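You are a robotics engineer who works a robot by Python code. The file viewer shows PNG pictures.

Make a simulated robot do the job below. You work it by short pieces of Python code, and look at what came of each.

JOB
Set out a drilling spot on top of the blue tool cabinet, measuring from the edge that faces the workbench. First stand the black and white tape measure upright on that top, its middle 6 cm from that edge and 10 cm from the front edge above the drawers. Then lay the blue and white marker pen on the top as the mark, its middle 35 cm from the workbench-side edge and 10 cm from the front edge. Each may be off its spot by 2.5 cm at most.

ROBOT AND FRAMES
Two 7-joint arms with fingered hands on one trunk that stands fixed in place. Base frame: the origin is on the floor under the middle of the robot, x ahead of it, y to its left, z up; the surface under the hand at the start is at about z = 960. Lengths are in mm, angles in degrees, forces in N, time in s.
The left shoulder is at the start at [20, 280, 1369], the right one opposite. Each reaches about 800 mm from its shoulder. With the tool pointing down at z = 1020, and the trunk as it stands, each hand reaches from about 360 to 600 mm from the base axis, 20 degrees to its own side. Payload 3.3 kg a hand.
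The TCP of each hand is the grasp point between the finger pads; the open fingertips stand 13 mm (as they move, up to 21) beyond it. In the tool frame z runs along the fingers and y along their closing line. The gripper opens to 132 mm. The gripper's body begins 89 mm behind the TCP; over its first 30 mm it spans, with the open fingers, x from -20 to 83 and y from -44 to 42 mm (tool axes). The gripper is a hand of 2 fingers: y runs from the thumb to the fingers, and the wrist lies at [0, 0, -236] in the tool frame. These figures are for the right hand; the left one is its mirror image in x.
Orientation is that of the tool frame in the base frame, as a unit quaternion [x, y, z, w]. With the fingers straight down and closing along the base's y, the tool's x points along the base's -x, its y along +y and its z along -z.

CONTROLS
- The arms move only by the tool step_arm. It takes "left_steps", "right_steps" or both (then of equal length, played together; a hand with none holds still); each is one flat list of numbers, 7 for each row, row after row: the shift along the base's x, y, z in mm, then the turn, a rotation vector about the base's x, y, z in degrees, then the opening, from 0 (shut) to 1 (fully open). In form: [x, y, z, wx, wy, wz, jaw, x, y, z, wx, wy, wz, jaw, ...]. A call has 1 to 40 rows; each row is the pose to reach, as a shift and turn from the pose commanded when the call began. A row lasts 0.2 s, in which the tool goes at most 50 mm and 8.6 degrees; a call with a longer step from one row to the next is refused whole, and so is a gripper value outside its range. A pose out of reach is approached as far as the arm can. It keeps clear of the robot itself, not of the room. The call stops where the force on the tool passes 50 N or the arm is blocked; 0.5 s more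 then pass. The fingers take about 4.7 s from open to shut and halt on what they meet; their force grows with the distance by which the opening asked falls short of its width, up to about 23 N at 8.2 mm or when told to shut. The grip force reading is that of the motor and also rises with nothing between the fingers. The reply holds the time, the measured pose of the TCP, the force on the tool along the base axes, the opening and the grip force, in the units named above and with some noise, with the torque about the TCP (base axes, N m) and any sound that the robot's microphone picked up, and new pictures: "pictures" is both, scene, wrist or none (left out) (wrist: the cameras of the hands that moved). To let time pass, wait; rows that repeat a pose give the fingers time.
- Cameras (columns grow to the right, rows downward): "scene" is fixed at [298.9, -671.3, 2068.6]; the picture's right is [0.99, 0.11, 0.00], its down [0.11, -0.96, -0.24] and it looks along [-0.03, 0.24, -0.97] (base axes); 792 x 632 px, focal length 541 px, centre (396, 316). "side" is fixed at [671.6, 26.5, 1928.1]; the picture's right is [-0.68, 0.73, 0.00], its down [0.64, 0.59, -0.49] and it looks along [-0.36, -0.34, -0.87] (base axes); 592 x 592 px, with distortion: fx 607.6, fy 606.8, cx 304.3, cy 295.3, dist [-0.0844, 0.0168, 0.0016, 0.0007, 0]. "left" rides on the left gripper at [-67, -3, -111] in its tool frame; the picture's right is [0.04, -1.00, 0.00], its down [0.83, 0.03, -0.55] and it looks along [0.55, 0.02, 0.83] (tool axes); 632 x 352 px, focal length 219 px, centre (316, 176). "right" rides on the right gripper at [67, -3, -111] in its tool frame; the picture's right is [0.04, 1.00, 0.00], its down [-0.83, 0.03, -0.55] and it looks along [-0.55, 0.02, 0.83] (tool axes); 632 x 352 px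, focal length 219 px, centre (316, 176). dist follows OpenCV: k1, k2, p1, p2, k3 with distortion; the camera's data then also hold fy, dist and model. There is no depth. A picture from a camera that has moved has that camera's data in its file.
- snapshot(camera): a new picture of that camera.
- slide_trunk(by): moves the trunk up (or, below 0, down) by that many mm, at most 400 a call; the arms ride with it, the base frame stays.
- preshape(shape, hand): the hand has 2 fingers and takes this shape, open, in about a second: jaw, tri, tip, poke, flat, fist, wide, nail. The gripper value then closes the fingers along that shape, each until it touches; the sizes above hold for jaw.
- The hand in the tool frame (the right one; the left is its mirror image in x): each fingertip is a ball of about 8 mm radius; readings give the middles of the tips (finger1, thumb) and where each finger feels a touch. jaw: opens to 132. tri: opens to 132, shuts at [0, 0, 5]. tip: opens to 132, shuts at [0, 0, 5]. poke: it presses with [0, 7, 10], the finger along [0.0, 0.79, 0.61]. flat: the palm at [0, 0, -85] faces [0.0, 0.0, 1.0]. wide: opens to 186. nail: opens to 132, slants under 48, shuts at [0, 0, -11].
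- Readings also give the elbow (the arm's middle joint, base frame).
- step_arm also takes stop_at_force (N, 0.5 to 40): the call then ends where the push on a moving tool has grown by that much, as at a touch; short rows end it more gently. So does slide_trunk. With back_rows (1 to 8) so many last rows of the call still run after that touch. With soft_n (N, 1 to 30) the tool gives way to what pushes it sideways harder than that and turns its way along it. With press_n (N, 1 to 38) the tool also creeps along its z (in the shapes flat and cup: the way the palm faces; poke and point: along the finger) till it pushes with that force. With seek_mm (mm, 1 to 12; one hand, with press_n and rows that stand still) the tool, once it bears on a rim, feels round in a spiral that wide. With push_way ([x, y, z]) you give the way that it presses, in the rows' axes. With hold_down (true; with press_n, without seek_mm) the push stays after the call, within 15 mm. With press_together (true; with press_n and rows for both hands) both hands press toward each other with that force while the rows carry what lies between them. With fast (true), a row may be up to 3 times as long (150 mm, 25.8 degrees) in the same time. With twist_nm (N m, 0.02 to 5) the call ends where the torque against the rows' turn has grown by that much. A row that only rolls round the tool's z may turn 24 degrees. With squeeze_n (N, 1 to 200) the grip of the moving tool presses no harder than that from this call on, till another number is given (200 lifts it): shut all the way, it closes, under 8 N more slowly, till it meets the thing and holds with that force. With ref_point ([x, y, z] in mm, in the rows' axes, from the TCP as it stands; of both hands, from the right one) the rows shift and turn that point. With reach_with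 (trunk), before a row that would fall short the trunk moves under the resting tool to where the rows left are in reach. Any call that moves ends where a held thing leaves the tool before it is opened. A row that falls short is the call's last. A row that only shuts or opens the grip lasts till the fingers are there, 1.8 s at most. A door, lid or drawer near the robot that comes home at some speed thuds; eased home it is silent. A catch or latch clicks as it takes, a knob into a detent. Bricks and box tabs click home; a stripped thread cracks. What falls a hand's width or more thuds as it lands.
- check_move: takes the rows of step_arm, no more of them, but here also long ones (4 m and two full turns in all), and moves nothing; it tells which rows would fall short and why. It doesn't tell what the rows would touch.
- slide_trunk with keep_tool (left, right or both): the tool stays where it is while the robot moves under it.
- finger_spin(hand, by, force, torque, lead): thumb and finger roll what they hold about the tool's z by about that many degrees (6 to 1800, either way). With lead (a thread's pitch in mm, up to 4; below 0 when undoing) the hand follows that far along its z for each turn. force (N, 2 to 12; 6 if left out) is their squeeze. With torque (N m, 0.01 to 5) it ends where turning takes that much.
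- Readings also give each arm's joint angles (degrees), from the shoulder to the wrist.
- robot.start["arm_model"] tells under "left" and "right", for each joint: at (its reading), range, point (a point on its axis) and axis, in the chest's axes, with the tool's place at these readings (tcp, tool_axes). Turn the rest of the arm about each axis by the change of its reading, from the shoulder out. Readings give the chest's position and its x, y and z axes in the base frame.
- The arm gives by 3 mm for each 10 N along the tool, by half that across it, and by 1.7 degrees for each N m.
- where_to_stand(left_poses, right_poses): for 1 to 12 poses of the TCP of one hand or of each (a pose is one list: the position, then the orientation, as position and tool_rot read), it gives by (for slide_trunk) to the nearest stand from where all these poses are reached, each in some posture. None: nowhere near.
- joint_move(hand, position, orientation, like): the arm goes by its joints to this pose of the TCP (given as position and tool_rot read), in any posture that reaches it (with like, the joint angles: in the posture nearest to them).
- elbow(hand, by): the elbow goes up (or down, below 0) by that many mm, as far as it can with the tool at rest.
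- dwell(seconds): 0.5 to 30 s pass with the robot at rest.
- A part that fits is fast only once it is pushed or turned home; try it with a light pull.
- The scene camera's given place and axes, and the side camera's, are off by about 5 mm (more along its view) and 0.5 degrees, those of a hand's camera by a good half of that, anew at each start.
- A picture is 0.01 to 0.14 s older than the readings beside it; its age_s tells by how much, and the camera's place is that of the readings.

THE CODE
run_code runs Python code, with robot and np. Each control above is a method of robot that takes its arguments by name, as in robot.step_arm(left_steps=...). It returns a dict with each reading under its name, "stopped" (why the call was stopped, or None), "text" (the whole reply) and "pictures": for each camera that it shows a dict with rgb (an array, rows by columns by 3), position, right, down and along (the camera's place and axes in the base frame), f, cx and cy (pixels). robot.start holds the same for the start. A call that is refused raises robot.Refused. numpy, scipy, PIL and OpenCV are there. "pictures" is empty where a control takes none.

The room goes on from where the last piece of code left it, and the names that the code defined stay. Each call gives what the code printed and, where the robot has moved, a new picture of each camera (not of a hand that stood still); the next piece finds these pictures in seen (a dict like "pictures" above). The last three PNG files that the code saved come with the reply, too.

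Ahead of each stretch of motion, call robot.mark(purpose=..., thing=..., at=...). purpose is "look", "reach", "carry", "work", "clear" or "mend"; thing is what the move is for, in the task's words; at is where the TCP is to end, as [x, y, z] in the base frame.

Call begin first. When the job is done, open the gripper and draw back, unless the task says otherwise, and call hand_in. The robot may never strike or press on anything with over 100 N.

Request:
begin()

```text
The code runs in /workdir/runs/start0.
time_s: 0.0
left_position: [284.0, -13.5, 1331.0]
left_tool_rot: [-0.001, 1.0, 0.001, -0.001]
left_wrist_force: [-0.9, 0.1, -0.3]
left_wrist_torque: [0.0, 0.04, 0.0]
left_width: 132.0
left_grip_force: 0.1
left_shape: jaw
left_fingertips: [[-0.3, 73.5, 5.4], [-0.1, -74.9, 4.7]]
left_joint angles: [146.1, -14.1, -98.5, 74.8, -83.1, 58.0, -91.6]
left_elbow: [175.6, 182.2, 1596.2]
right_position: [389.2, -412.8, 1215.2]
right_tool_rot: [0.0, 1.0, 0.001, 0.0]
right_wrist_force: [0.5, 0.6, -0.1]
right_wrist_torque: [0.02, 0.01, -0.01]
right_width: 132.0
right_grip_force: 0.0
right_shape: jaw
right_fingertips: [[-1.3, 73.8, 5.1], [0.6, -74.3, 4.9]]
right_joint angles: [125.9, -13.5, 108.5, 93.4, 78.6, 33.9, 102.4]
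right_elbow: [257.9, -237.7, 1530.7]
trunk travel left (down, up): [-650.0, 111.0]
chest position: [5.5, -2.7, 1367.5]
chest axes: [[1.0, -0.0002, -0.0053], [0.0002, 1.0, 0.0015], [0.0053, -0.0015, 1.0]]
at 0 s; pictures: scene, right, left, side
```

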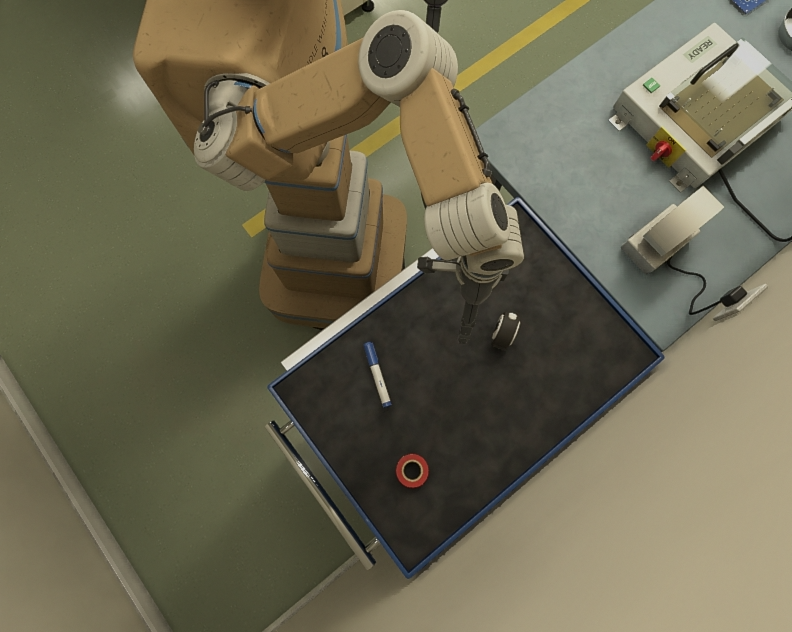

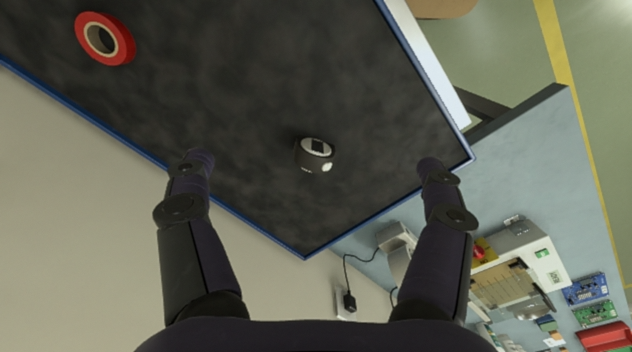

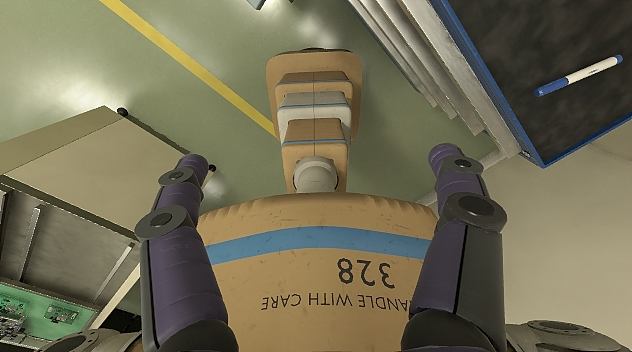

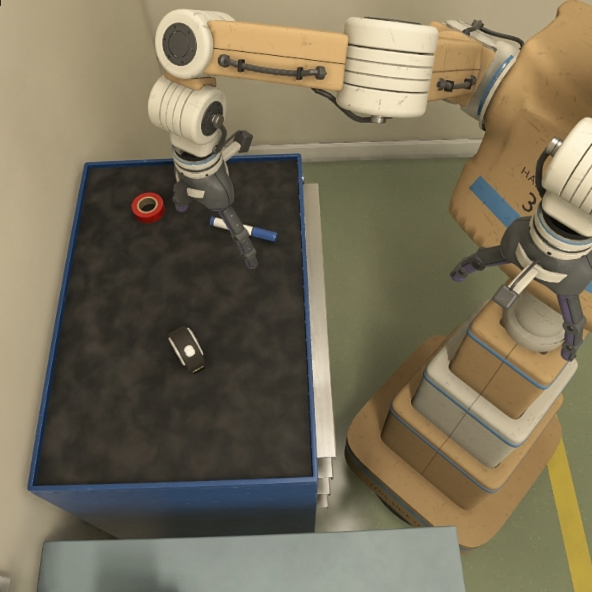

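```python
from PIL import Image
import cv2
P=robot.start['pictures']
for k,v in P.items():
    print(k,{a:(b if a!='rgb' else b.shape) for a,b in v.items()})
print({k:v for k,v in robot.start.items() if k not in('pictures','text')})
def crop(p,box,s,name):
    im=Image.fromarray(p['rgb']).crop(box)
    im=im.resize((im.width*s,im.height*s),Image.BICUBIC); im.save(name)
crop(P['scene'],(250,170,690,600),3,'a.png')
crop(P['side'],(10,130,350,520),3,'b.png')
crop(P['right'],(0,0,632,352),2,'c.png')
```

```text
scene {'position': array([ 298.9, -671.3, 2068.6]), 'right': array([0.9935, 0.1135, 0.    ]), 'down': array([ 0.1102, -0.9648, -0.239 ]), 'along': array([-0.0271,  0.2374, -0.971 ]), 'f': 540.7, 'cx': 396.0, 'cy': 316.0, 'age_s': 0.094, 'rgb': (632, 792, 3)}
right {'position': array([ 323. , -414.8, 1327.8]), 'right': array([-0.0402,  0.9992,  0.0012]), 'down': array([0.8325, 0.0329, 0.5531]), 'along': array([ 0.5526,  0.0233, -0.8331]), 'f': 219.3, 'cx': 316.0, 'cy': 176.0, 'age_s': 0.013, 'rgb': (352, 632, 3)}
left {'position': array([ 350.6,  -16.9, 1442.3]), 'right': array([-0.0414, -0.9991, -0.0019]), 'down': array([-0.832 ,  0.0334,  0.5537]), 'along': array([-0.5531,  0.0244, -0.8327]), 'f': 219.3, 'cx': 316.0, 'cy': 176.0, 'age_s': 0.029, 'rgb': (352, 632, 3)}
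side {'position': array([ 671.6,   26.5, 1928.1]), 'right': array([-0.6807,  0.7326,  0.    ]), 'down': array([ 0.6371,  0.5921, -0.4935]), 'along': array([-0.3615, -0.3359, -0.8698]), 'f': 607.6, 'cx': 304.3, 'cy': 295.3, 'fy': 606.8, 'dist': array([-0.0844,  0.0168,  0.0016,  0.0007,  0.    ]), 'model': 'radial', 'age_s': 0.067, 'rgb': (592, 592, 3)}
{'stopped': None, 'time_s': 0.0, 'left_position': [284.0, -13.5, 1331.0], 'left_tool_rot': [-0.001, 1.0, 0.001, -0.001], 'left_wrist_force': [-0.9, 0.1, -0.3], 'left_wrist_torque': [0.0, 0.04, 0.0], 'left_width': 132.0, 'left_grip_force': 0.1, 'left_shape': 'jaw', 'left_fingertips': [[-0.3, 73.5, 5.4], [-0.1, -74.9, 4.7]], 'left_joint angles': [146.1, -14.1, -98.5, 74.8, -83.1, 58.0, -91.6], 'left_elbow': [175.6, 182.2, 1596.2], 'right_position': [389.2, -412.8, 1215.2], 'right_tool_rot': [0.0, 1.0, 0.001, 0.0], 'right_wrist_force': [0.5, 0.6, -0.1], 'right_wrist_torque': [0.02, 0.01, -0.01], 'right_width': 132.0, 'right_grip_force': 0.0, 'right_shape': 'jaw', 'right_fingertips': [[-1.3, 73.8, 5.1], [0.6, -74.3, 4.9]], 'right_joint angles': [125.9, -13.5, 108.5, 93.4, 78.6, 33.9, 102.4], 'right_elbow': [257.9, -237.7, 1530.7], 'trunk travel left (down, up)': [-650.0, 111.0], 'chest position': [5.5, -2.7, 1367.5], 'chest axes': [[1.0, -0.0002, -0.0053], [0.0002, 1.0, 0.0015], [0.0053, -0.0015, 1.0]], 'arm_model': {'left': {'at': [146.05, -14.11, -98.53, 74.85, -83.05, 57.99, -91.6], 'range': [[-66.0, 170.0], [-23.0, 147.0], [-147.0, 147.0], [2.0, 144.0], [-84.0, 84.0], [-115.0, 115.0], [-172.0, 172.0]], 'point': [[15.4, 216.1, 0.6], [15.4, 282.2, 0.5], [62.5, 261.0, 71.0], [172.1, 184.4, 227.5], [212.7, -11.1, 239.5], [273.0, -9.5, 202.5], [273.5, -9.6, 147.5]], 'axis': [[0.0, -1.0, 0.0015], [-0.8314, 0.0008, 0.5557], [-0.5389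, 0.2427, -0.8067], [0.8423, 0.1432, -0.5196], [-0.5229, -0.0166, -0.8522], [-0.0278, 0.9996, -0.0024], [-0.0081, 0.0022, 1.0]], 'slides': [False, False, False, False, False, False, False], 'tcp': [275.0, -10.0, -33.8], 'tool_axes': [[-1.0, 0.0002, -0.0081], [0.0002, 1.0, -0.0022], [0.0081, -0.0022, -1.0]]}, 'right': {'at': [125.91, -13.53, 108.53, 93.42, 78.63, 33.88, 102.37], 'range': [[-66.0, 170.0], [-23.0, 147.0], [-147.0, 147.0], [2.0, 144.0], [-84.0, 84.0], [-115.0, 115.0], [-172.0, 172.0]], 'point': [[15.4, -212.2, 1.3], [15.4, -278.2, 1.4], [84.1, -257.7, 51.4], [254.6, -236.0, 164.5], [340.5, -415.9, 149.1], [379.6, -407.6, 90.6], [380.1, -407.8, 35.6]], 'axis': [[0.0, -1.0, 0.0015], [0.5892, -0.0012, -0.808], [0.7856, 0.2347, 0.5725], [0.4986, 0.3078, -0.8103], [0.8061, 0.1792, 0.564], [-0.2143, 0.9768, -0.0041], [0.0087, -0.0023, -1.0]], 'slides': [False, False, False, False, False, False, False], 'tcp': [381.6, -408.2, -145.7], 'tool_axes': [[-1.0, -0.0001, -0.0087], [-0.0001, 1.0, -0.0023], [0.0087, -0.0023, -1.0]]}}}
at 0 s; pictures: a.png, b.png, c.png
```

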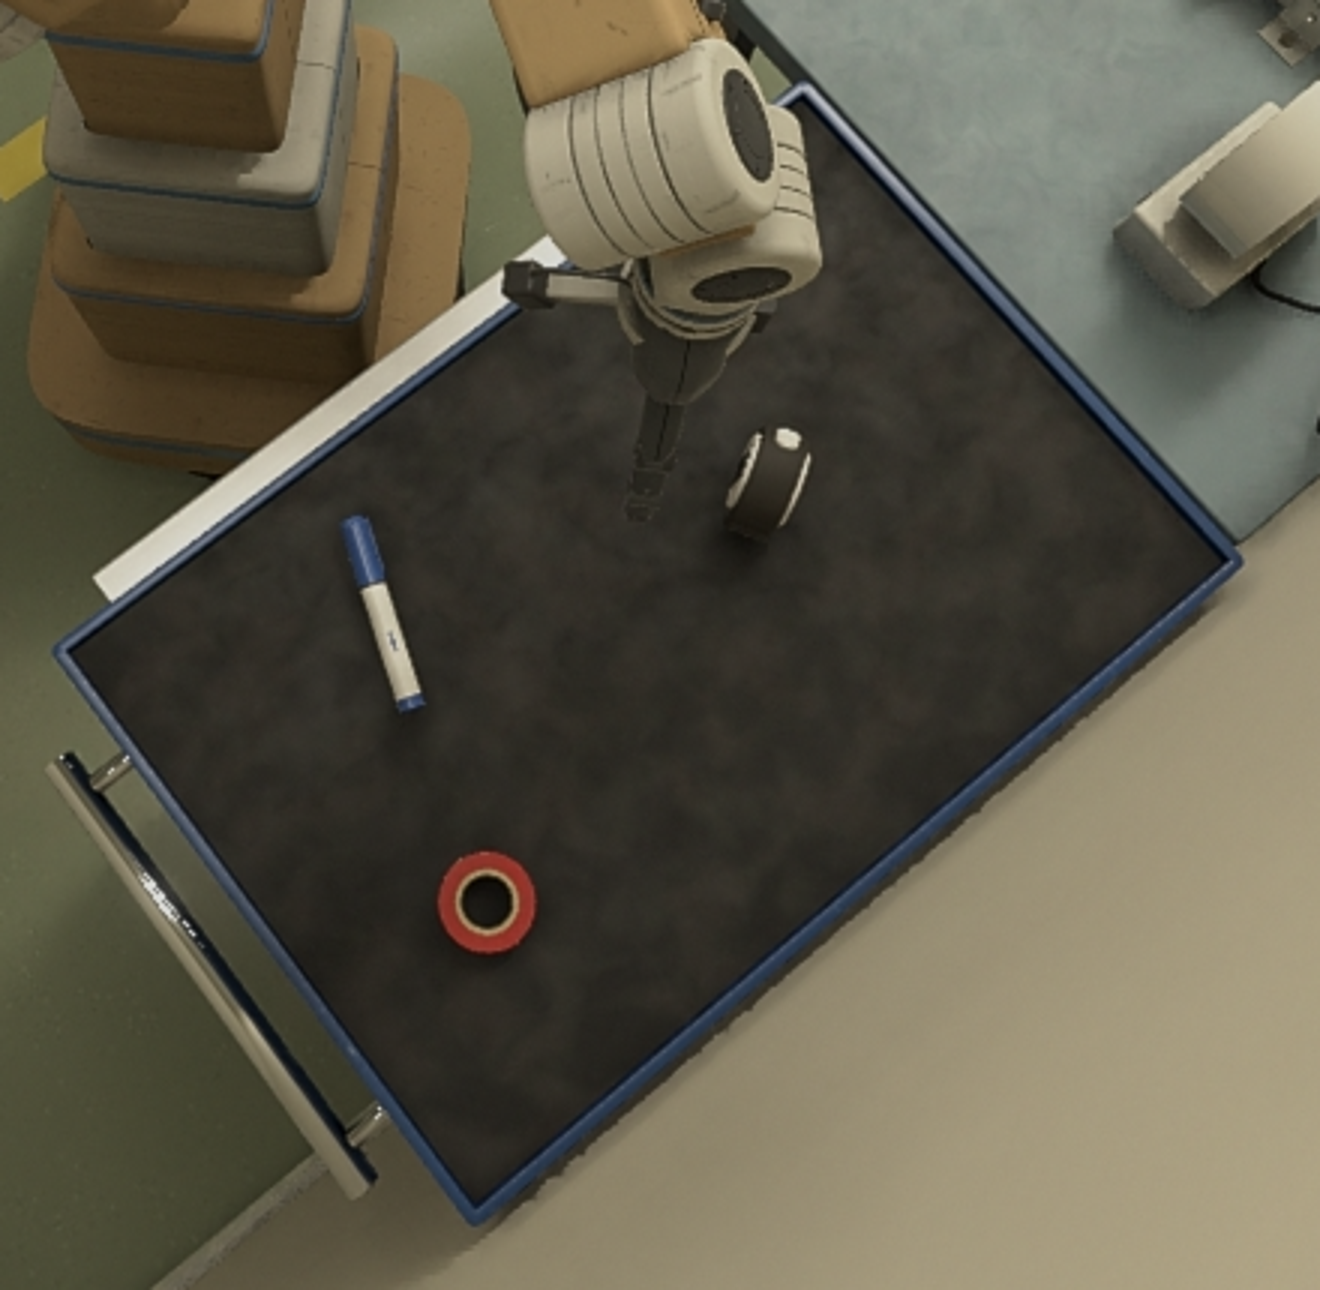

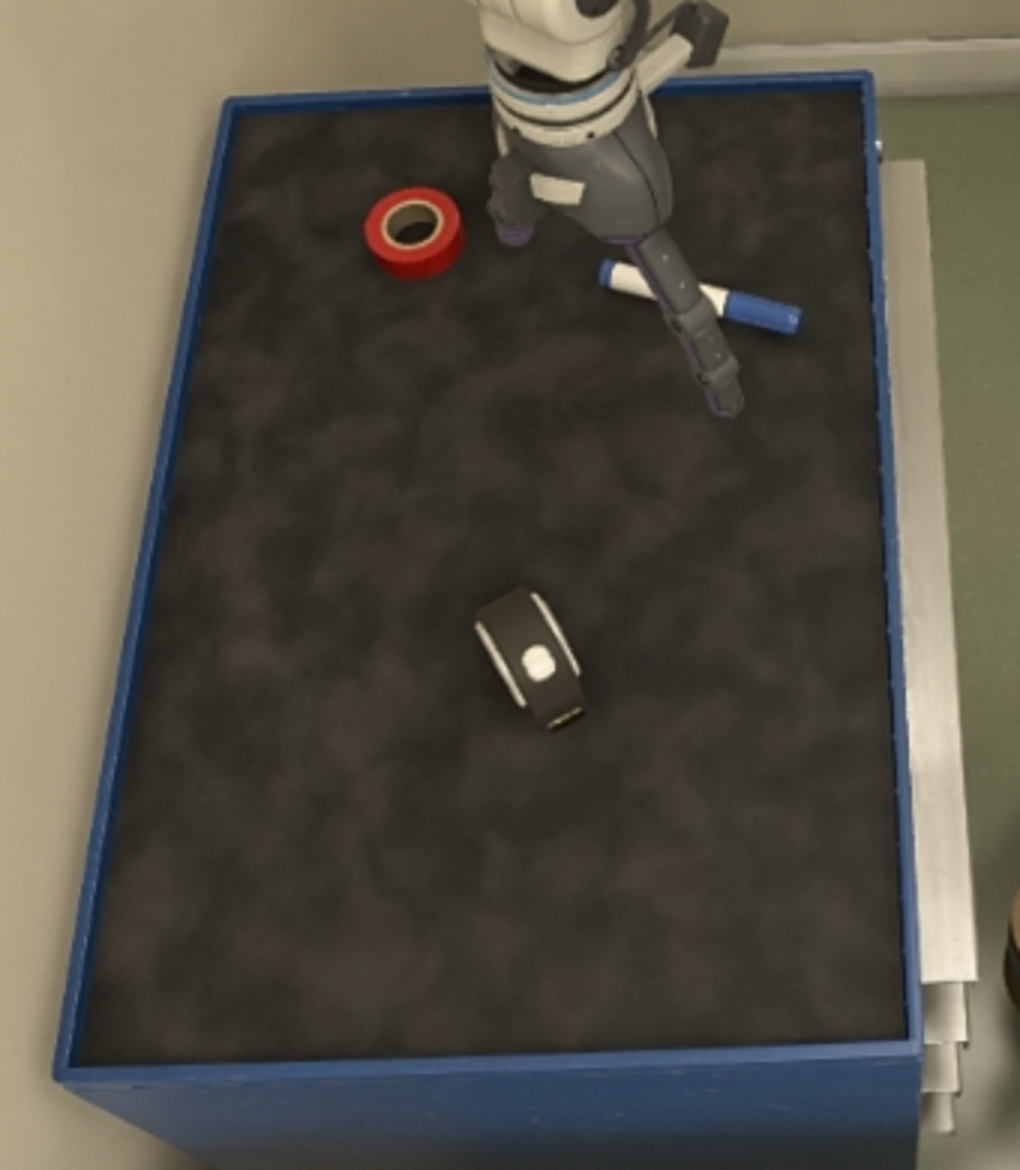

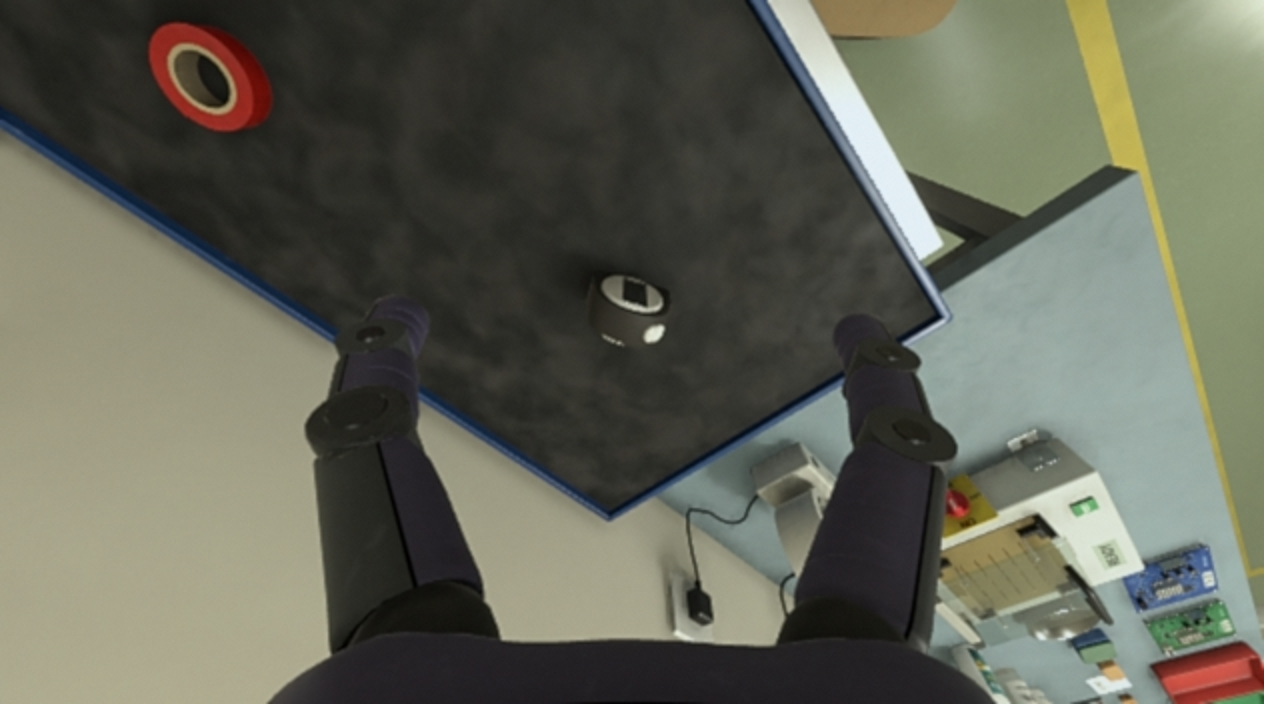

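```python
def ray(p,u,v):
    if 'dist' in p:
        K=np.array([[p['f'],0,p['cx']],[0,p['fy'],p['cy']],[0,0,1]])
        x,y=cv2.undistortPoints(np.array([[[u,v]]],float),K,np.array(p['dist']))[0,0]
    else:
        x,y=(u-p['cx'])/p['f'],(v-p['cy'])/p['f']
    d=x*np.array(p['right'])+y*np.array(p['down'])+np.array(p['along'])
    return np.array(p['position'],float),d/np.linalg.norm(d)
def proj(p,X):
    X=np.array(X,float)-p['position']
    c=np.array([X@p['right'],X@p['down'],X@p['along']])
    if 'dist' in p:
        K=np.array([[p['f'],0,p['cx']],[0,p['fy'],p['cy']],[0,0,1]])
        return cv2.projectPoints(c[None],np.zeros(3),np.zeros(3),K,np.array(p['dist']))[0][0,0]
    return np.array([p['cx']+p['f']*c[0]/c[2],p['cy']+p['f']*c[1]/c[2]])
def onz(p,u,v,z):
    o,d=ray(p,u,v); return o+d*(z-o[2])/d[2]
def tri(obs):
    A=np.zeros((3,3));b=np.zeros(3);rs=[ray(*o) for o in obs]
    for o,d in rs:
        M=np.eye(3)-np.outer(d,d);A+=M;b+=M@o
    X=np.linalg.solve(A,b)
    return X,[round(float(np.linalg.norm(np.cross(X-o,d))),1) for o,d in rs]
np.set_printoptions(precision=1,suppress=True)
S,D,R,L=P['scene'],P['side'],P['right'],P['left']
C={'fw':[(S,517.7,198),(D,317,480.7),(R,476,159.5)],
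'bw':[(S,664.3,356.7),(D,28,490),(R,304.5,260)],
'bo':[(S,408,578),(D,85,162.7)],
'fo':[(S,267.7,386.7),(D,300.7,153.3),(L,544,168)],
'button':[(S,512.7,316),(D,189.7,351),(R,327,166.5)],
'red':[(S,412.5,470.7),(D,147.5,204.5),(R,101,39.5)],
'pen cap':[(S,368.5,342.5),(D,277,237),(L,536,93)],
'pen end':[(S,387.5,406.5),(D,210.5,220.7),(L,622,58)]}
for k,o in C.items():
    X,e=tri(o);print(k,X,e,[onz(*a,X[2])[:2] for a in o])
crop(S,(475,295,540,365),12,'a.png')
crop(D,(155,315,220,385),12,'b.png')
crop(R,(280,120,350,190),12,'c.png')
```

```text
fw [ 506.4 -105.9  971.2] [1.5, 4.2, 5.5] [array([ 504.9, -105.8]), array([ 503.1, -103.2]), array([ 511. , -108.8])]
bw [ 826.4 -424.3  968.5] [1.1, 1.4, 1.0] [array([ 826.3, -425.4]), array([ 825.6, -422.8]), array([ 828.1, -424.3])]
bo [ 349.7 -902.8  967.9] [2.1, 2.1] [array([ 347.9, -901.8]), array([ 351.5, -904. ])]
fo [  30.5 -580.6  970.5] [4.0, 3.2, 6.6] [array([  26.7, -578.9]), array([  26.9, -583. ]), array([  38.3, -577.4])]
button [ 501.  -389.1 1026.9] [1.6, 2.0, 2.3] [array([ 499.9, -390.3]), array([ 500.3, -387.1]), array([ 503.6, -389.5])]
red [ 339.1 -707.1  978.7] [4.0, 2.5, 6.2] [array([ 335.3, -708.2]), array([ 336.7, -708.9]), array([ 344.9, -704.1])]
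pen cap [ 219.8 -465.9  972.4] [1.4, 3.9, 5.0] [array([ 218.3, -465.7]), array([ 215.8, -468.4]), array([ 224.7, -462.6])]
pen end [ 277.4 -591.   973.1] [4.8, 1.0, 5.7] [array([ 272.6, -591. ]), array([ 276.5, -590.5]), array([ 283. , -591.4])]
at 0 s; pictures: a.png, b.png, c.png
```

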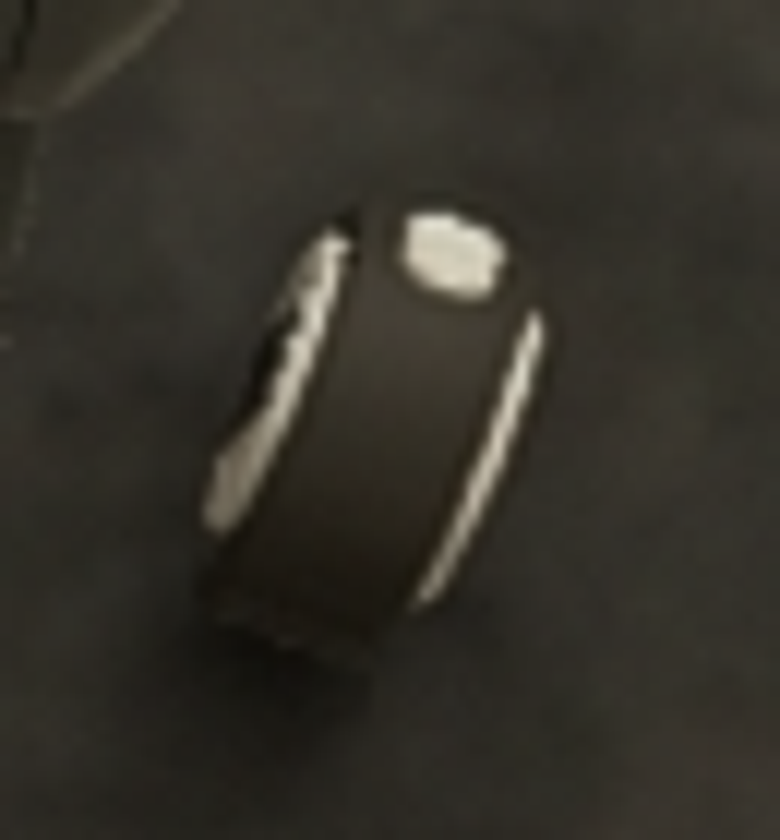

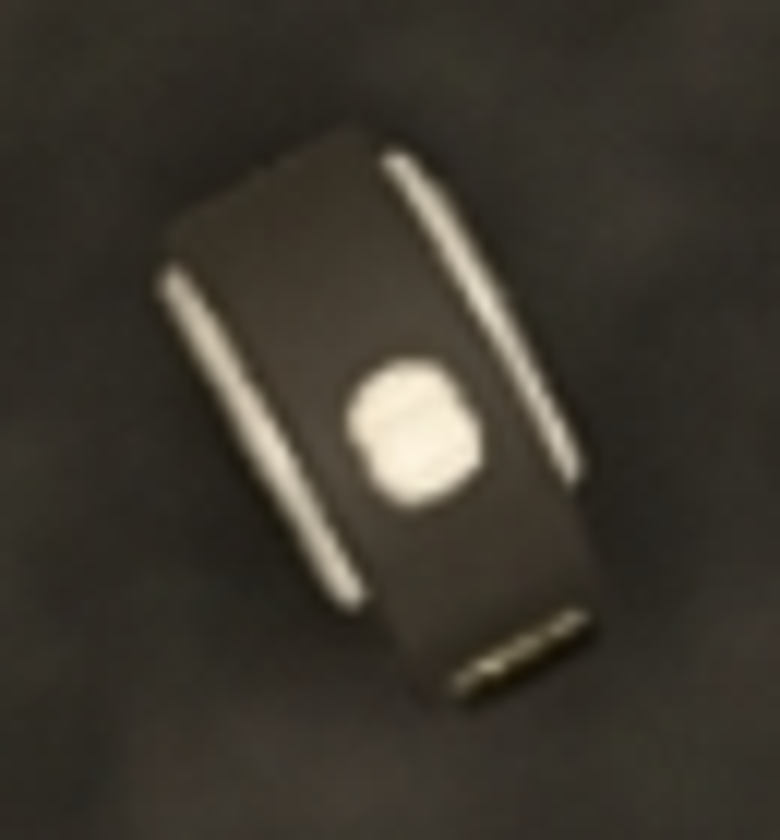

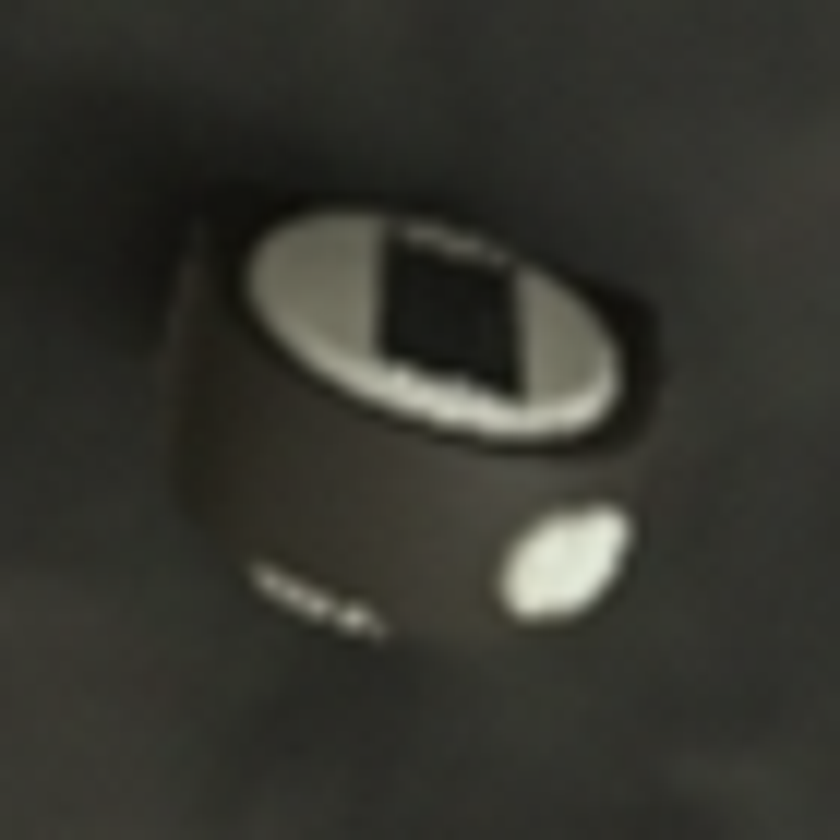

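```python
from scipy.spatial.transform import Rotation as Rot
from scipy.optimize import least_squares
C['discA']=[(S,497.9,326.7),(D,195.3,341.4),(R,316.2,146.7)]
C['discB']=[(S,514.2,332.9),(D,176.7,351.3)]
for k in ('discA','discB'):
    X,e=tri(C[k]);print(k,X,e,[onz(*a,995)[:2] for a in C[k]])
# directions of stripes
for a,b in [((165,270),(355,600)),((393,155),(575,480))]:
    A=onz(D,155+a[0]/12,315+a[1]/12,995);B=onz(D,155+b[0]/12,315+b[1]/12,995);print(A,B,np.degrees(np.arctan2(*(B-A)[1::-1])),np.linalg.norm(B-A))
# small bundle adjustment
cams=[S,D,R,L];sig=[(5,.5),(5,.5),(3,.3),(3,.3)]
def adj(p,x):
    q=dict(p);r=Rot.from_rotvec(np.radians(x[3:]))
    q['position']=p['position']+x[:3]
    for k in('right','down','along'):q[k]=r.apply(p[k])
    return q
keys=list(C)
def res(x):
    cs=[adj(c,x[6*i:6*i+6]) for i,c in enumerate(cams)];r=[]
    for i in range(4): r+=list(x[6*i:6*i+3]/sig[i][0])+list(x[6*i+3:6*i+6]/sig[i][1])
    Xs=x[24:].reshape(-1,3)
    for k,X in zip(keys,Xs):
        for p,u,v in C[k]:
            i=[j for j,c in enumerate(cams) if c is p][0]
            r+=list((proj(cs[i],X)-[u,v])/0.8)
    r+=list((Xs[:4,2]-Xs[:4,2].mean())/0.5)
    return np.array(r)
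x0=np.r_[np.zeros(24),np.concatenate([tri(C[k])[0] for k in keys])]
s=least_squares(res,x0);print(s.cost);print(s.x[:24].reshape(4,6))
B=dict(zip(keys,s.x[24:].reshape(-1,3)))
for k in B:print(k,B[k])
camadj={n:s.x[6*i:6*i+6] for i,n in enumerate(['scene','side','right','left'])}
u=(B['fo']-B['fw']+B['bo']-B['bw'])[:2];print(np.linalg.norm(u)/2);u/=np.linalg.norm(u)
v=(B['bw']-B['fw']+B['bo']-B['fo'])[:2];print(np.linalg.norm(v)/2);v/=np.linalg.norm(v)
print(u*100,v*100,u@v)
O=B['fw'][:2]
T1=O+60*u+100*v;T2=O+350*u+100*v;print(T1,T2)
```

```text
discA [ 478.2 -407.4 1001.7] [2.5, 2.4, 3.2] [array([ 477.5, -407.6]), array([ 475.7, -408.2]), array([ 484.9, -407.5])]
discB [ 510.4 -416.9  996.8] [0.5, 0.5] [array([ 511.2, -416.7]), array([ 509.7, -417.5])]
[ 501.9 -447.   995. ] [ 517.2 -389.   995. ] 75.22101580900753 59.94869060427112
[ 467.4 -436.8  995. ] [ 483.9 -380.   995. ] 73.77682002854351 59.10370237449993
5.72764256869012
[[ 2.5 -0.4 -1.5 -0.1 -0.3  0.2]
 [ 3.4  0.9 -0.4 -0.  -0.4 -0.2]
 [-2.1 -0.1  1.4 -0.1 -0.   0.1]
 [-0.  -0.1 -0.7  0.1  0.1 -0. ]]
fw [ 511.6 -103.4  965.3]
bw [ 834.5 -424.6  965.3]
bo [ 357.2 -903.4  965.3]
fo [  33.8 -581.3  965.3]
button [ 507.1 -389.1 1019.5]
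red [ 343.4 -709.3  974.6]
pen cap [ 223.2 -466.8  966.5]
pen end [ 281.8 -592.1  969.2]
discA [ 484.  -407.7  993.6]
discB [ 517.7 -416.9  993.8]
675.9453869042293
455.8733850800185
[-70.6 -70.8] [ 70.9 -70.6] -0.0013523882193177492
[ 540.1 -216.4] [ 335.2 -421.6]
at 0 s; pictures: none, as the robot has not moved
```

```python
R0=Rot.from_quat([0,1,0,0])
def ori(yaw): return Rot.from_euler('z',yaw,degrees=True)*R0
cmd={'p':np.array(robot.start['right_position']),'r':Rot.from_quat(robot.start['right_tool_rot']),'j':1.0}
def row(p,r,j): return list(np.array(p,float)-cmd['p'])+list((r*cmd['r'].inv()).as_rotvec(degrees=True))+[float(j)]
poses=[([500,-412,1075],74.5),([500,-412,998],74.5),([520,-310,1050],74.5),([540,-216,998],74.5),([540,-216,1090],74.5),([252,-529,1050],115),([252,-529,970],115),([335,-422,1010],115),([335,-422,970],115),([335,-422,1130],115)]
print(robot.check_move(right_steps=[float(x) for p,y in poses for x in row(p,ori(y),.5)])['text'])
```

```text
right hand would fall short: row 4, 5, 6 (row 4: joint 3 at its end (1 is at the shoulder); short by 13.0 mm and 0.0 degrees; another posture of the arm reaches the last pose; with reach_with the robot looks for a place from which the rows are in reach)
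right fingertips at the last pose, as now bent (base frame): [[267.0, -451.0, 1128.0], [401.0, -388.0, 1128.0]]
at 0 s; pictures: scene, side
```

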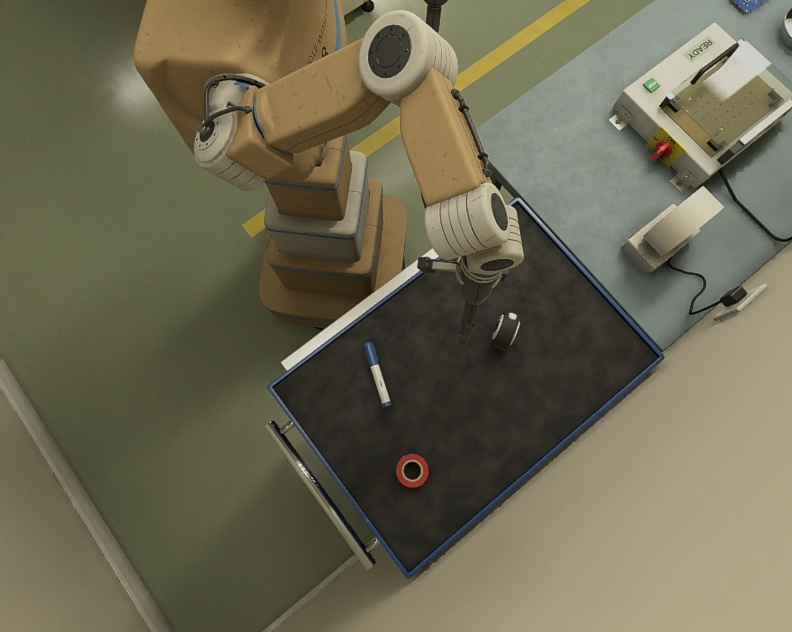

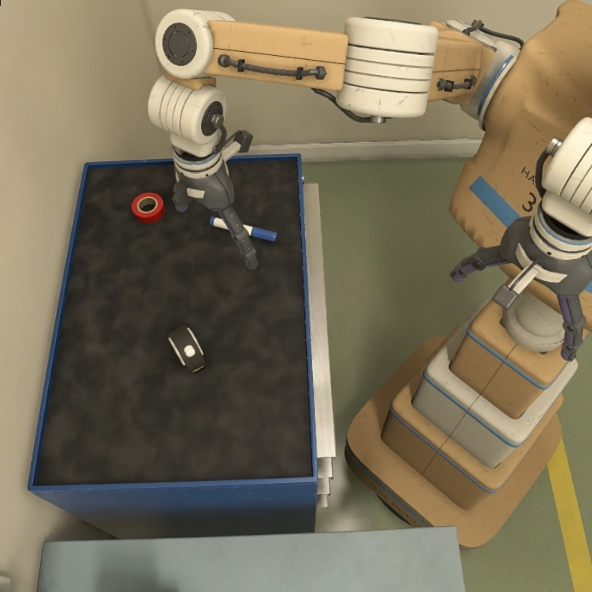

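```python
AM=robot.start['arm_model']['right']
CH=np.array(robot.start['chest position']);CA=np.array(robot.start['chest axes']).T
def fk(q,dz=0,allp=False):
    Rm=np.eye(3);t=np.zeros(3);pts=[]
    for i in range(7):
        a=np.array(AM['axis'][i]);p=np.array(AM['point'][i])
        pts.append(CH+[0,0,dz]+CA@(Rm@p+t))
        r=Rot.from_rotvec(a/np.linalg.norm(a)*np.radians(q[i]-AM['at'][i])).as_matrix()
        t=t+Rm@(p-r@p);Rm=Rm@r
    pos=CH+[0,0,dz]+CA@(Rm@np.array(AM['tcp'])+t);M=CA@Rm@np.array(AM['tool_axes']).T
    return (pos,M,pts) if allp else (pos,M)
print(fk(AM['at']))
lo,hi=np.array(AM['range']).T
def ik(p,r,q0,dz=0):
    def f(q):
        a,M=fk(q,dz)
        return np.r_[a-p,5*(Rot.from_matrix(M)*r.inv()).as_rotvec(degrees=True),0.01*(q-q0)]
    s=least_squares(f,np.clip(q0,lo+1.01,hi-1.01),bounds=(lo+1,hi-1));return s.x,np.linalg.norm(s.fun[:6])
for dz in (0,-50,-100,-150):
    q=np.array(AM['at']);print('dz',dz)
    for p,y in poses:
        q,e=ik(np.array(p),ori(y),q,dz);print(p,q,round(e,1),fk(q,dz,True)[2][3])
print(robot.where_to_stand(right_poses=[[float(x) for x in list(p)+list(ori(y).as_quat())] for p,y in poses])['text'])
```

```text
(array([ 386.2, -410.8, 1219.2]), array([[-1.,  0.,  0.],
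       [ 0.,  1., -0.],
       [-0., -0., -1.]]))
dz 0
[500, -412, 1075] [100.    4.6 122.   42.1  74.5  30.7  57.3] 0.0 [ 307.5 -328.2 1403.3]
[500, -412, 998] [ 90.1   7.1 126.7  35.5  66.6  29.1  56.7] 0.0 [ 307.  -339.4 1351.2]
[520, -310, 1050] [ 97.7  -5.9 128.5  40.8  69.2  33.   67. ] 0.0 [ 312.6 -273.1 1389.2]
[540, -216, 998] [ 87.7  -7.7 146.   23.2  55.6  48.   72.7] 5.5 [ 310.3 -257.5 1332.7]
[540, -216, 1090] [ 99.9  -8.4 146.   28.5  66.6  51.5  78.7] 4.1 [ 311.1 -254.3 1394.4]
[252, -529, 1050] [102.7   7.3 105.6 111.   69.5   5.6 -52.6] 0.0 [ 301.  -345.1 1422.9]
[252, -529, 970] [ 92.   10.2 115.8 103.3  64.1  -4.  -47.2] 0.0 [ 303.2 -357.5 1365.3]
[335, -422, 1010] [100.8 -11.9 118.5 106.9  61.9   2.7 -28.1] 0.0 [ 308.5 -245.5 1408.8]
[335, -422, 970] [ 95.3 -10.4 121.7 102.6  58.9  -1.4 -25.3] 0.0 [ 311.8 -252.1 1379.9]
[335, -422, 1130] [116.9 -15.3 109.3 112.4  69.2  19.4 -31.3] 0.0 [ 282.1 -229.8 1489.8]
dz -50
[500, -412, 1075] [106.6   5.7 124.6  42.3  77.4  37.5  58.4] 0.0 [ 301.1 -332.9 1384.4]
[500, -412, 998] [ 97.2   4.7 124.   42.2  70.6  30.   55.5] 0.0 [ 308.9 -328.4 1338.3]
[520, -310, 1050] [104.2  -5.7 130.2  42.8  72.7  37.6  67.5] 0.0 [ 308.5 -273.7 1371.7]
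[540, -216, 998] [ 94.3  -8.1 146.   26.1  61.8  50.1  76. ] 3.2 [ 312.3 -255.8 1316.3]
[540, -216, 1090] [106.4  -8.7 146.   31.2  72.   53.   81.7] 8.7 [ 306.1 -252.7 1376.9]
[252, -529, 1050] [110.2   5.6 100.3 113.4  70.8  13.5 -54.4] 0.0 [ 292.3 -336.9 1412. ]
[252, -529, 970] [ 99.7   8.7 110.5 108.9  66.3   2.1 -51.4] 0.0 [ 302.3 -351.5 1355.6]
[335, -422, 1010] [107.3 -13.6 114.1 110.6  65.7   8.8 -30.3] 0.0 [ 300.5 -237.4 1392.4]
[335, -422, 970] [101.9 -12.4 117.3 107.7  63.1   3.7 -28.5] 0.0 [ 307.3 -243.3 1364.6]
[335, -422, 1130] [122.8 -16.2 105.3 110.9  73.2  27.2 -29.6] 0.0 [ 266.7 -226.2 1467.3]
dz -100
[500, -412, 1075] [113.8   8.6 133.5  41.6  76.4  50.1  58.5] 0.0 [ 289.6 -344.9 1364.7]
[500, -412, 998] [105.2   4.4 127.5  47.2  70.5  36.9  52.4] 0.0 [ 304.  -325.7 1326.8]
[520, -310, 1050] [111.9  -3.8 138.6  45.3  70.5  47.9  65.1] 0.0 [ 299.7 -280.6 1356.9]
[540, -216, 998] [100.9  -8.4 146.   29.   67.5  51.8  79.2] 4.6 [ 310.5 -254.  1299.7]
[540, -216, 1090] [112.7  -8.9 146.   33.6  76.9  54.2  84.5] 16.7 [ 297.9 -251.6 1357.9]
[252, -529, 1050] [117.    3.6  95.1 113.5  72.5  21.8 -54.4] 0.0 [ 279.6 -327.7 1396.7]
[252, -529, 970] [106.7   6.9 104.5 112.4  68.5   9.1 -53.9] 0.0 [ 296.8 -343.1 1343.2]
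[335, -422, 1010] [113.2 -15.2 109.2 112.2  69.7  15.8 -31. ] 0.0 [ 289.5 -230.3 1372.6]
[335, -422, 970] [107.9 -14.2 112.4 111.   67.3   9.9 -30.4] 0.0 [ 299.1 -235.  1346.3]
[335, -422, 1130] [128.4 -16.  102.1 106.9  78.   34.8 -25.7] 0.0 [ 250.2 -227.1 1442. ]
dz -150
[500, -412, 1075] [121.4  11.8 146.   42.7  69.   65.3  54.4] 0.4 [ 274.  -356.2 1344.4]
[500, -412, 998] [114.    5.7 135.5  51.3  65.5  47.7  47.6] 0.0 [ 292.2 -329.7 1316.3]
[520, -310, 1050] [115.7   0.9 146.   38.1  75.6  59.   71.9] 1.4 [ 293.4 -301.5 1322.7]
[540, -216, 998] [107.4  -8.7 146.   31.6  72.8  53.2  82.2] 9.7 [ 305.  -252.5 1282. ]
[540, -216, 1090] [118.7  -9.  146.   35.7  81.2  55.2  87. ] 28.1 [ 286.8 -250.9 1336.7]
[252, -529, 1050] [123.1   2.   90.1 111.2  75.5  30.  -52.1] 0.0 [ 264.1 -319.6 1376.3]
[252, -529, 970] [113.    4.8  98.2 113.7  71.4  16.8 -54.6] 0.0 [ 287.7 -333.2 1326.3]
[335, -422, 1010] [118.5 -16.4 104.1 111.4  74.5  23.2 -29.9] 0.0 [ 276.8 -225.4 1348.9]
[335, -422, 970] [113.4 -15.8 106.9 112.   72.   16.9 -30.6] 0.0 [ 288.4 -228.  1324.3]
[335, -422, 1130] [134.7 -14.5 101.3 100.4  83.   42.4 -19.2] 0.0 [ 230.5 -235.  1417.3]
by: -100.0
at 0 s; pictures: scene, side
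```

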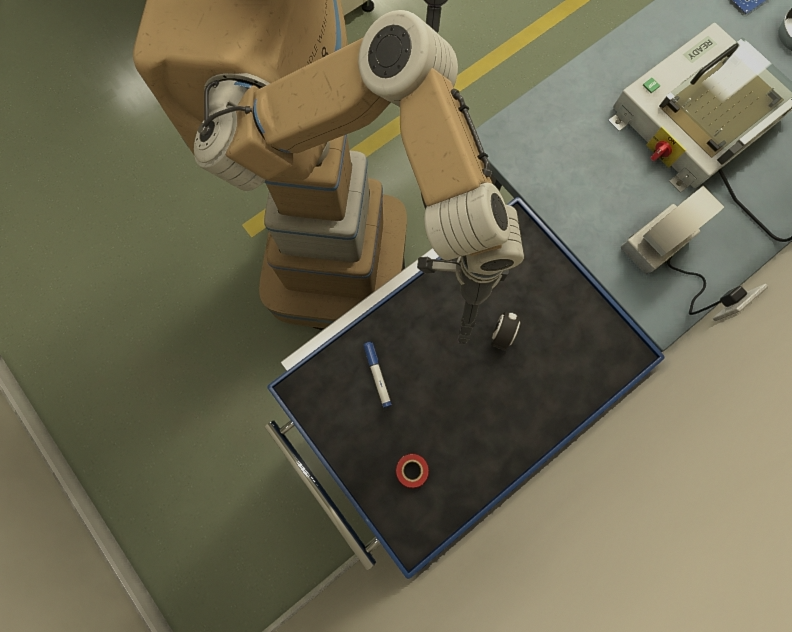

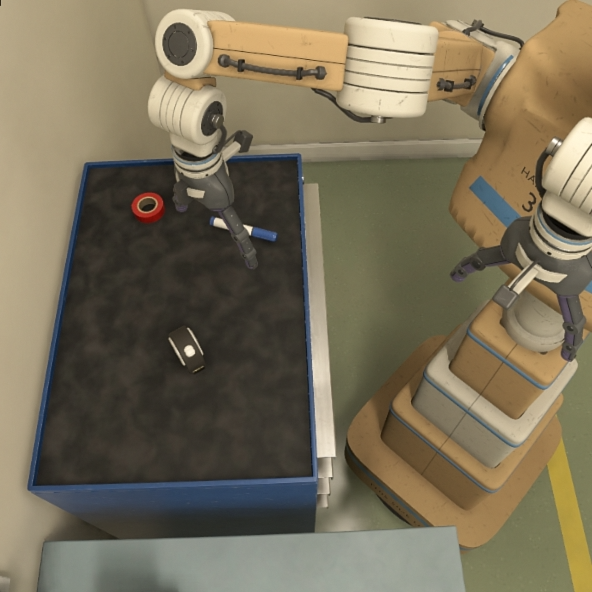

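```python
def ori(yaw,lean=0): return Rot.from_euler('z',yaw,degrees=True)*Rot.from_euler('y',-lean,degrees=True)*R0
print(ori(74.5,15).as_matrix()*100)
for lean in (10,15):
    poses=[([495,-430,1075],74.5,lean),([500,-412,998],74.5,lean),([500,-412,1030],74.5,lean),([520,-310,1045],60,lean),([540,-216,1030],45,lean),([540,-216,995],45,lean),([528,-228,1075],45,lean),([252,-529,1050],115,0),([252,-529,970],115,0),([335,-422,1010],115,0),([335,-422,970],115,0),([335,-422,1130],115,0)]
    print(robot.check_move(right_steps=[float(x) for p,y,l in poses for x in row(p,ori(y,l),.5)])['text'])
    q=np.array(AM['at'])
    for p,y,l in poses:
        q,e=ik(np.array(p),ori(y,l),q);print(p,q,round(e,1))
```

```text
[[-25.8 -96.4   6.9]
 [-93.1  26.7  24.9]
 [-25.9   0.  -96.6]]
every row is in reach
right fingertips at the last pose, as now bent (base frame): [[267.0, -451.0, 1128.0], [401.0, -388.0, 1128.0]]
[495, -430, 1075] [100.7  16.4 132.9  37.8  75.   34.3  51.4] 0.0
[500, -412, 998] [ 90.   16.2 138.8  32.3  66.8  32.   50.3] 0.0
[500, -412, 1030] [ 95.1  14.3 134.8  37.2  70.2  31.   50.7] 0.0
[520, -310, 1045] [102.3  -4.7 134.9  56.6  62.4  24.2  65.5] 0.0
[540, -216, 1030] [101.8 -14.6 143.6  55.2  51.3  26.5  87. ] 0.0
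[540, -216, 995] [ 96.5 -13.5 144.2  51.2  48.4  25.5  86.7] 0.0
[528, -228, 1075] [109.6 -16.4 141.4  64.3  55.6  25.6  84.8] 0.0
[252, -529, 1050] [104.6   7.8 107.5 111.4  66.8   6.4 -53.3] 0.0
[252, -529, 970] [ 93.7  11.  117.7 103.7  61.6  -3.1 -48. ] 0.0
[335, -422, 1010] [102.5 -10.9 121.2 107.3  59.1   3.6 -28.9] 0.0
[335, -422, 970] [ 96.9  -9.4 124.2 102.9  56.3  -0.4 -26.3] 0.0
[335, -422, 1130] [118.9 -14.7 112.  112.8  66.2  20.3 -31.9] 0.0
every row is in reach
right fingertips at the last pose, as now bent (base frame): [[267.0, -451.0, 1128.0], [401.0, -388.0, 1128.0]]
[495, -430, 1075] [100.7  21.9 142.1  36.4  73.2  39.3  47.8] 0.0
[500, -412, 998] [ 87.3  21.9 146.   25.6  69.   35.   50.5] 1.0
[500, -412, 1030] [ 92.3  20.6 140.9  29.   73.4  33.3  52.7] 0.0
[520, -310, 1045] [102.9  -2.8 135.7  59.8  63.2  19.6  61.6] 0.0
[540, -216, 1030] [103.6 -15.3 143.2  62.8  50.9  17.8  82.3] 0.0
[540, -216, 995] [ 98.4 -14.3 143.8  59.1  48.2  16.5  82.2] 0.0
[528, -228, 1075] [111.1 -16.7 141.1  71.   55.4  17.9  80. ] 0.0
[252, -529, 1050] [104.7   7.9 107.7 111.4  66.5   6.5 -53.4] 0.0
[252, -529, 970] [ 93.8  11.  117.9 103.7  61.4  -3.  -48.1] 0.0
[335, -422, 1010] [102.7 -10.8 121.4 107.3  58.9   3.7 -29. ] 0.0
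[335, -422, 970] [ 97.1  -9.3 124.4 103.   56.1  -0.3 -26.4] 0.0
[335, -422, 1130] [119.1 -14.6 112.2 112.8  65.9  20.3 -32. ] 0.0
at 0 s; pictures: scene, side
```

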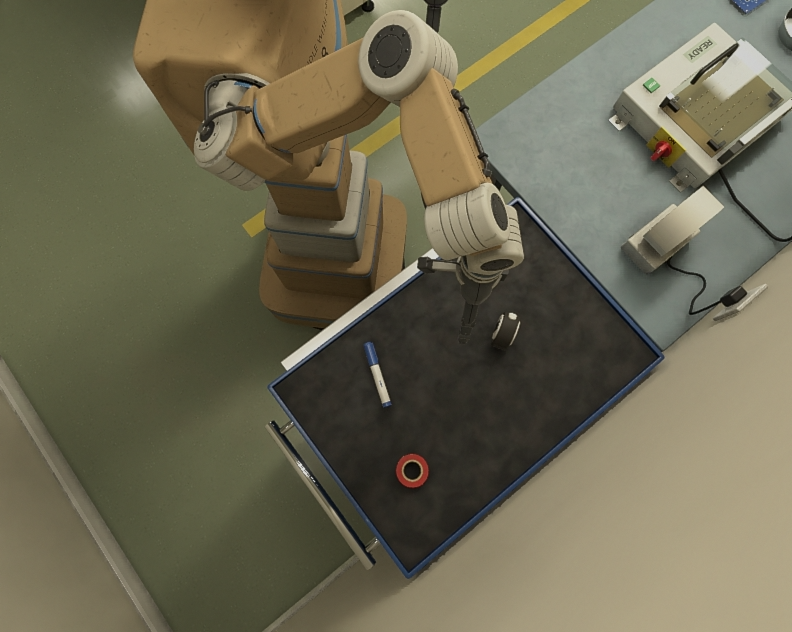

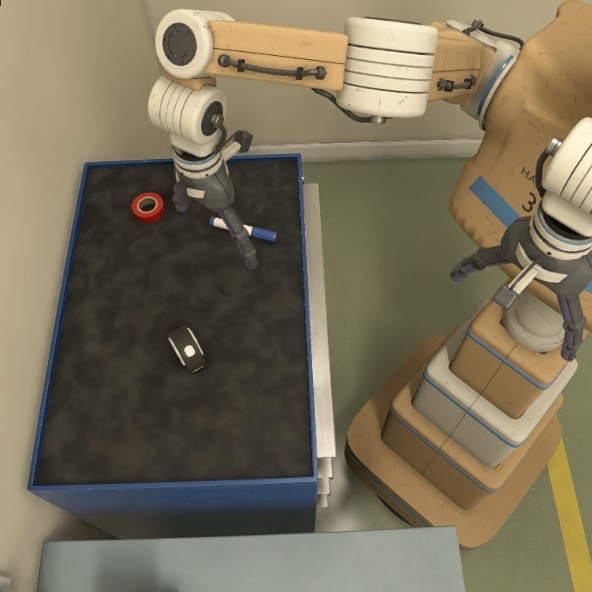

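```python
from scipy.interpolate import BPoly
def plan(ctrl,r,j,n,jn=None,rwin=(0,1)):
    pts=np.array([cmd['p']]+[np.array(c,float) for c in ctrl])
    bz=BPoly(pts[:,None,:],[0,1]);tt=np.linspace(0,1,400);cv=bz(tt)
    sl=np.r_[0,np.cumsum(np.linalg.norm(np.diff(cv,axis=0),axis=1))]+tt*1e-6;sl/=sl[-1]
    rv=(r*cmd['r'].inv()).as_rotvec();rows=[]
    for i in range(1,n+1):
        t=i/n;s=0.25*t+0.75*(3*t*t-2*t**3)
        p=bz(np.interp(s,sl,tt));sr=np.clip((s-rwin[0])/(rwin[1]-rwin[0]),0,1)
        jj=cmd['j']+(j-cmd['j'])*min(1,i/(jn or n))
        rows.append(row(p,Rot.from_rotvec(rv*sr)*cmd['r'],jj))
    return [float(x) for a in rows for x in a]
def show(o):
    print('\n'.join(l for l in o['text'].split('\n') if not l.startswith('left_')))
def go(ctrl,r,j,n,jn=None,rwin=(0,1),**kw):
    o=robot.step_arm(right_steps=plan(ctrl,r,j,n,jn,rwin),**kw)
    if o['stopped']: cmd.update(p=np.array(o['right_position']),r=r,j=j)
    else: cmd.update(p=np.array(ctrl[-1],float),r=r,j=j)
    show(o);return o
Rg=ori(74.5,10);zg=Rg.as_matrix()[:,2]
G=np.array([500,-412,998.]);pre=G-70*zg
robot.mark(purpose='reach',thing='black and white tape measure',at=[float(x) for x in G])
o=go([G-150*zg,pre],Rg,0.56,14)
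```

```text
time_s: 3.4
right_position: [499.4, -422.1, 1066.9]
right_tool_rot: [-0.603, 0.793, 0.054, 0.072]
right_wrist_force: [0.2, 0.1, -0.1]
right_wrist_torque: [-0.01, 0.01, 0.02]
right_width: 73.5
right_grip_force: 0.0
right_shape: jaw
right_fingertips: [[-0.2, 44.5, 4.8], [-0.4, -46.0, 4.5]]
right_joint angles: [101.5, 13.4, 131.5, 43.1, 73.3, 31.4, 49.1]
right_elbow: [297.4, -368.0, 1405.4]
right joints allow a turn about the tool's z of: [140.0, -230.0]
trunk travel left (down, up): [-650.0, 111.0]
chest position: [4.6, -1.7, 1368.1]
chest axes: [[1.0, 0.0, -0.0057], [0.0, 1.0, 0.002], [0.0057, -0.002, 1.0]]
at 3 s; pictures: scene, right, side
```

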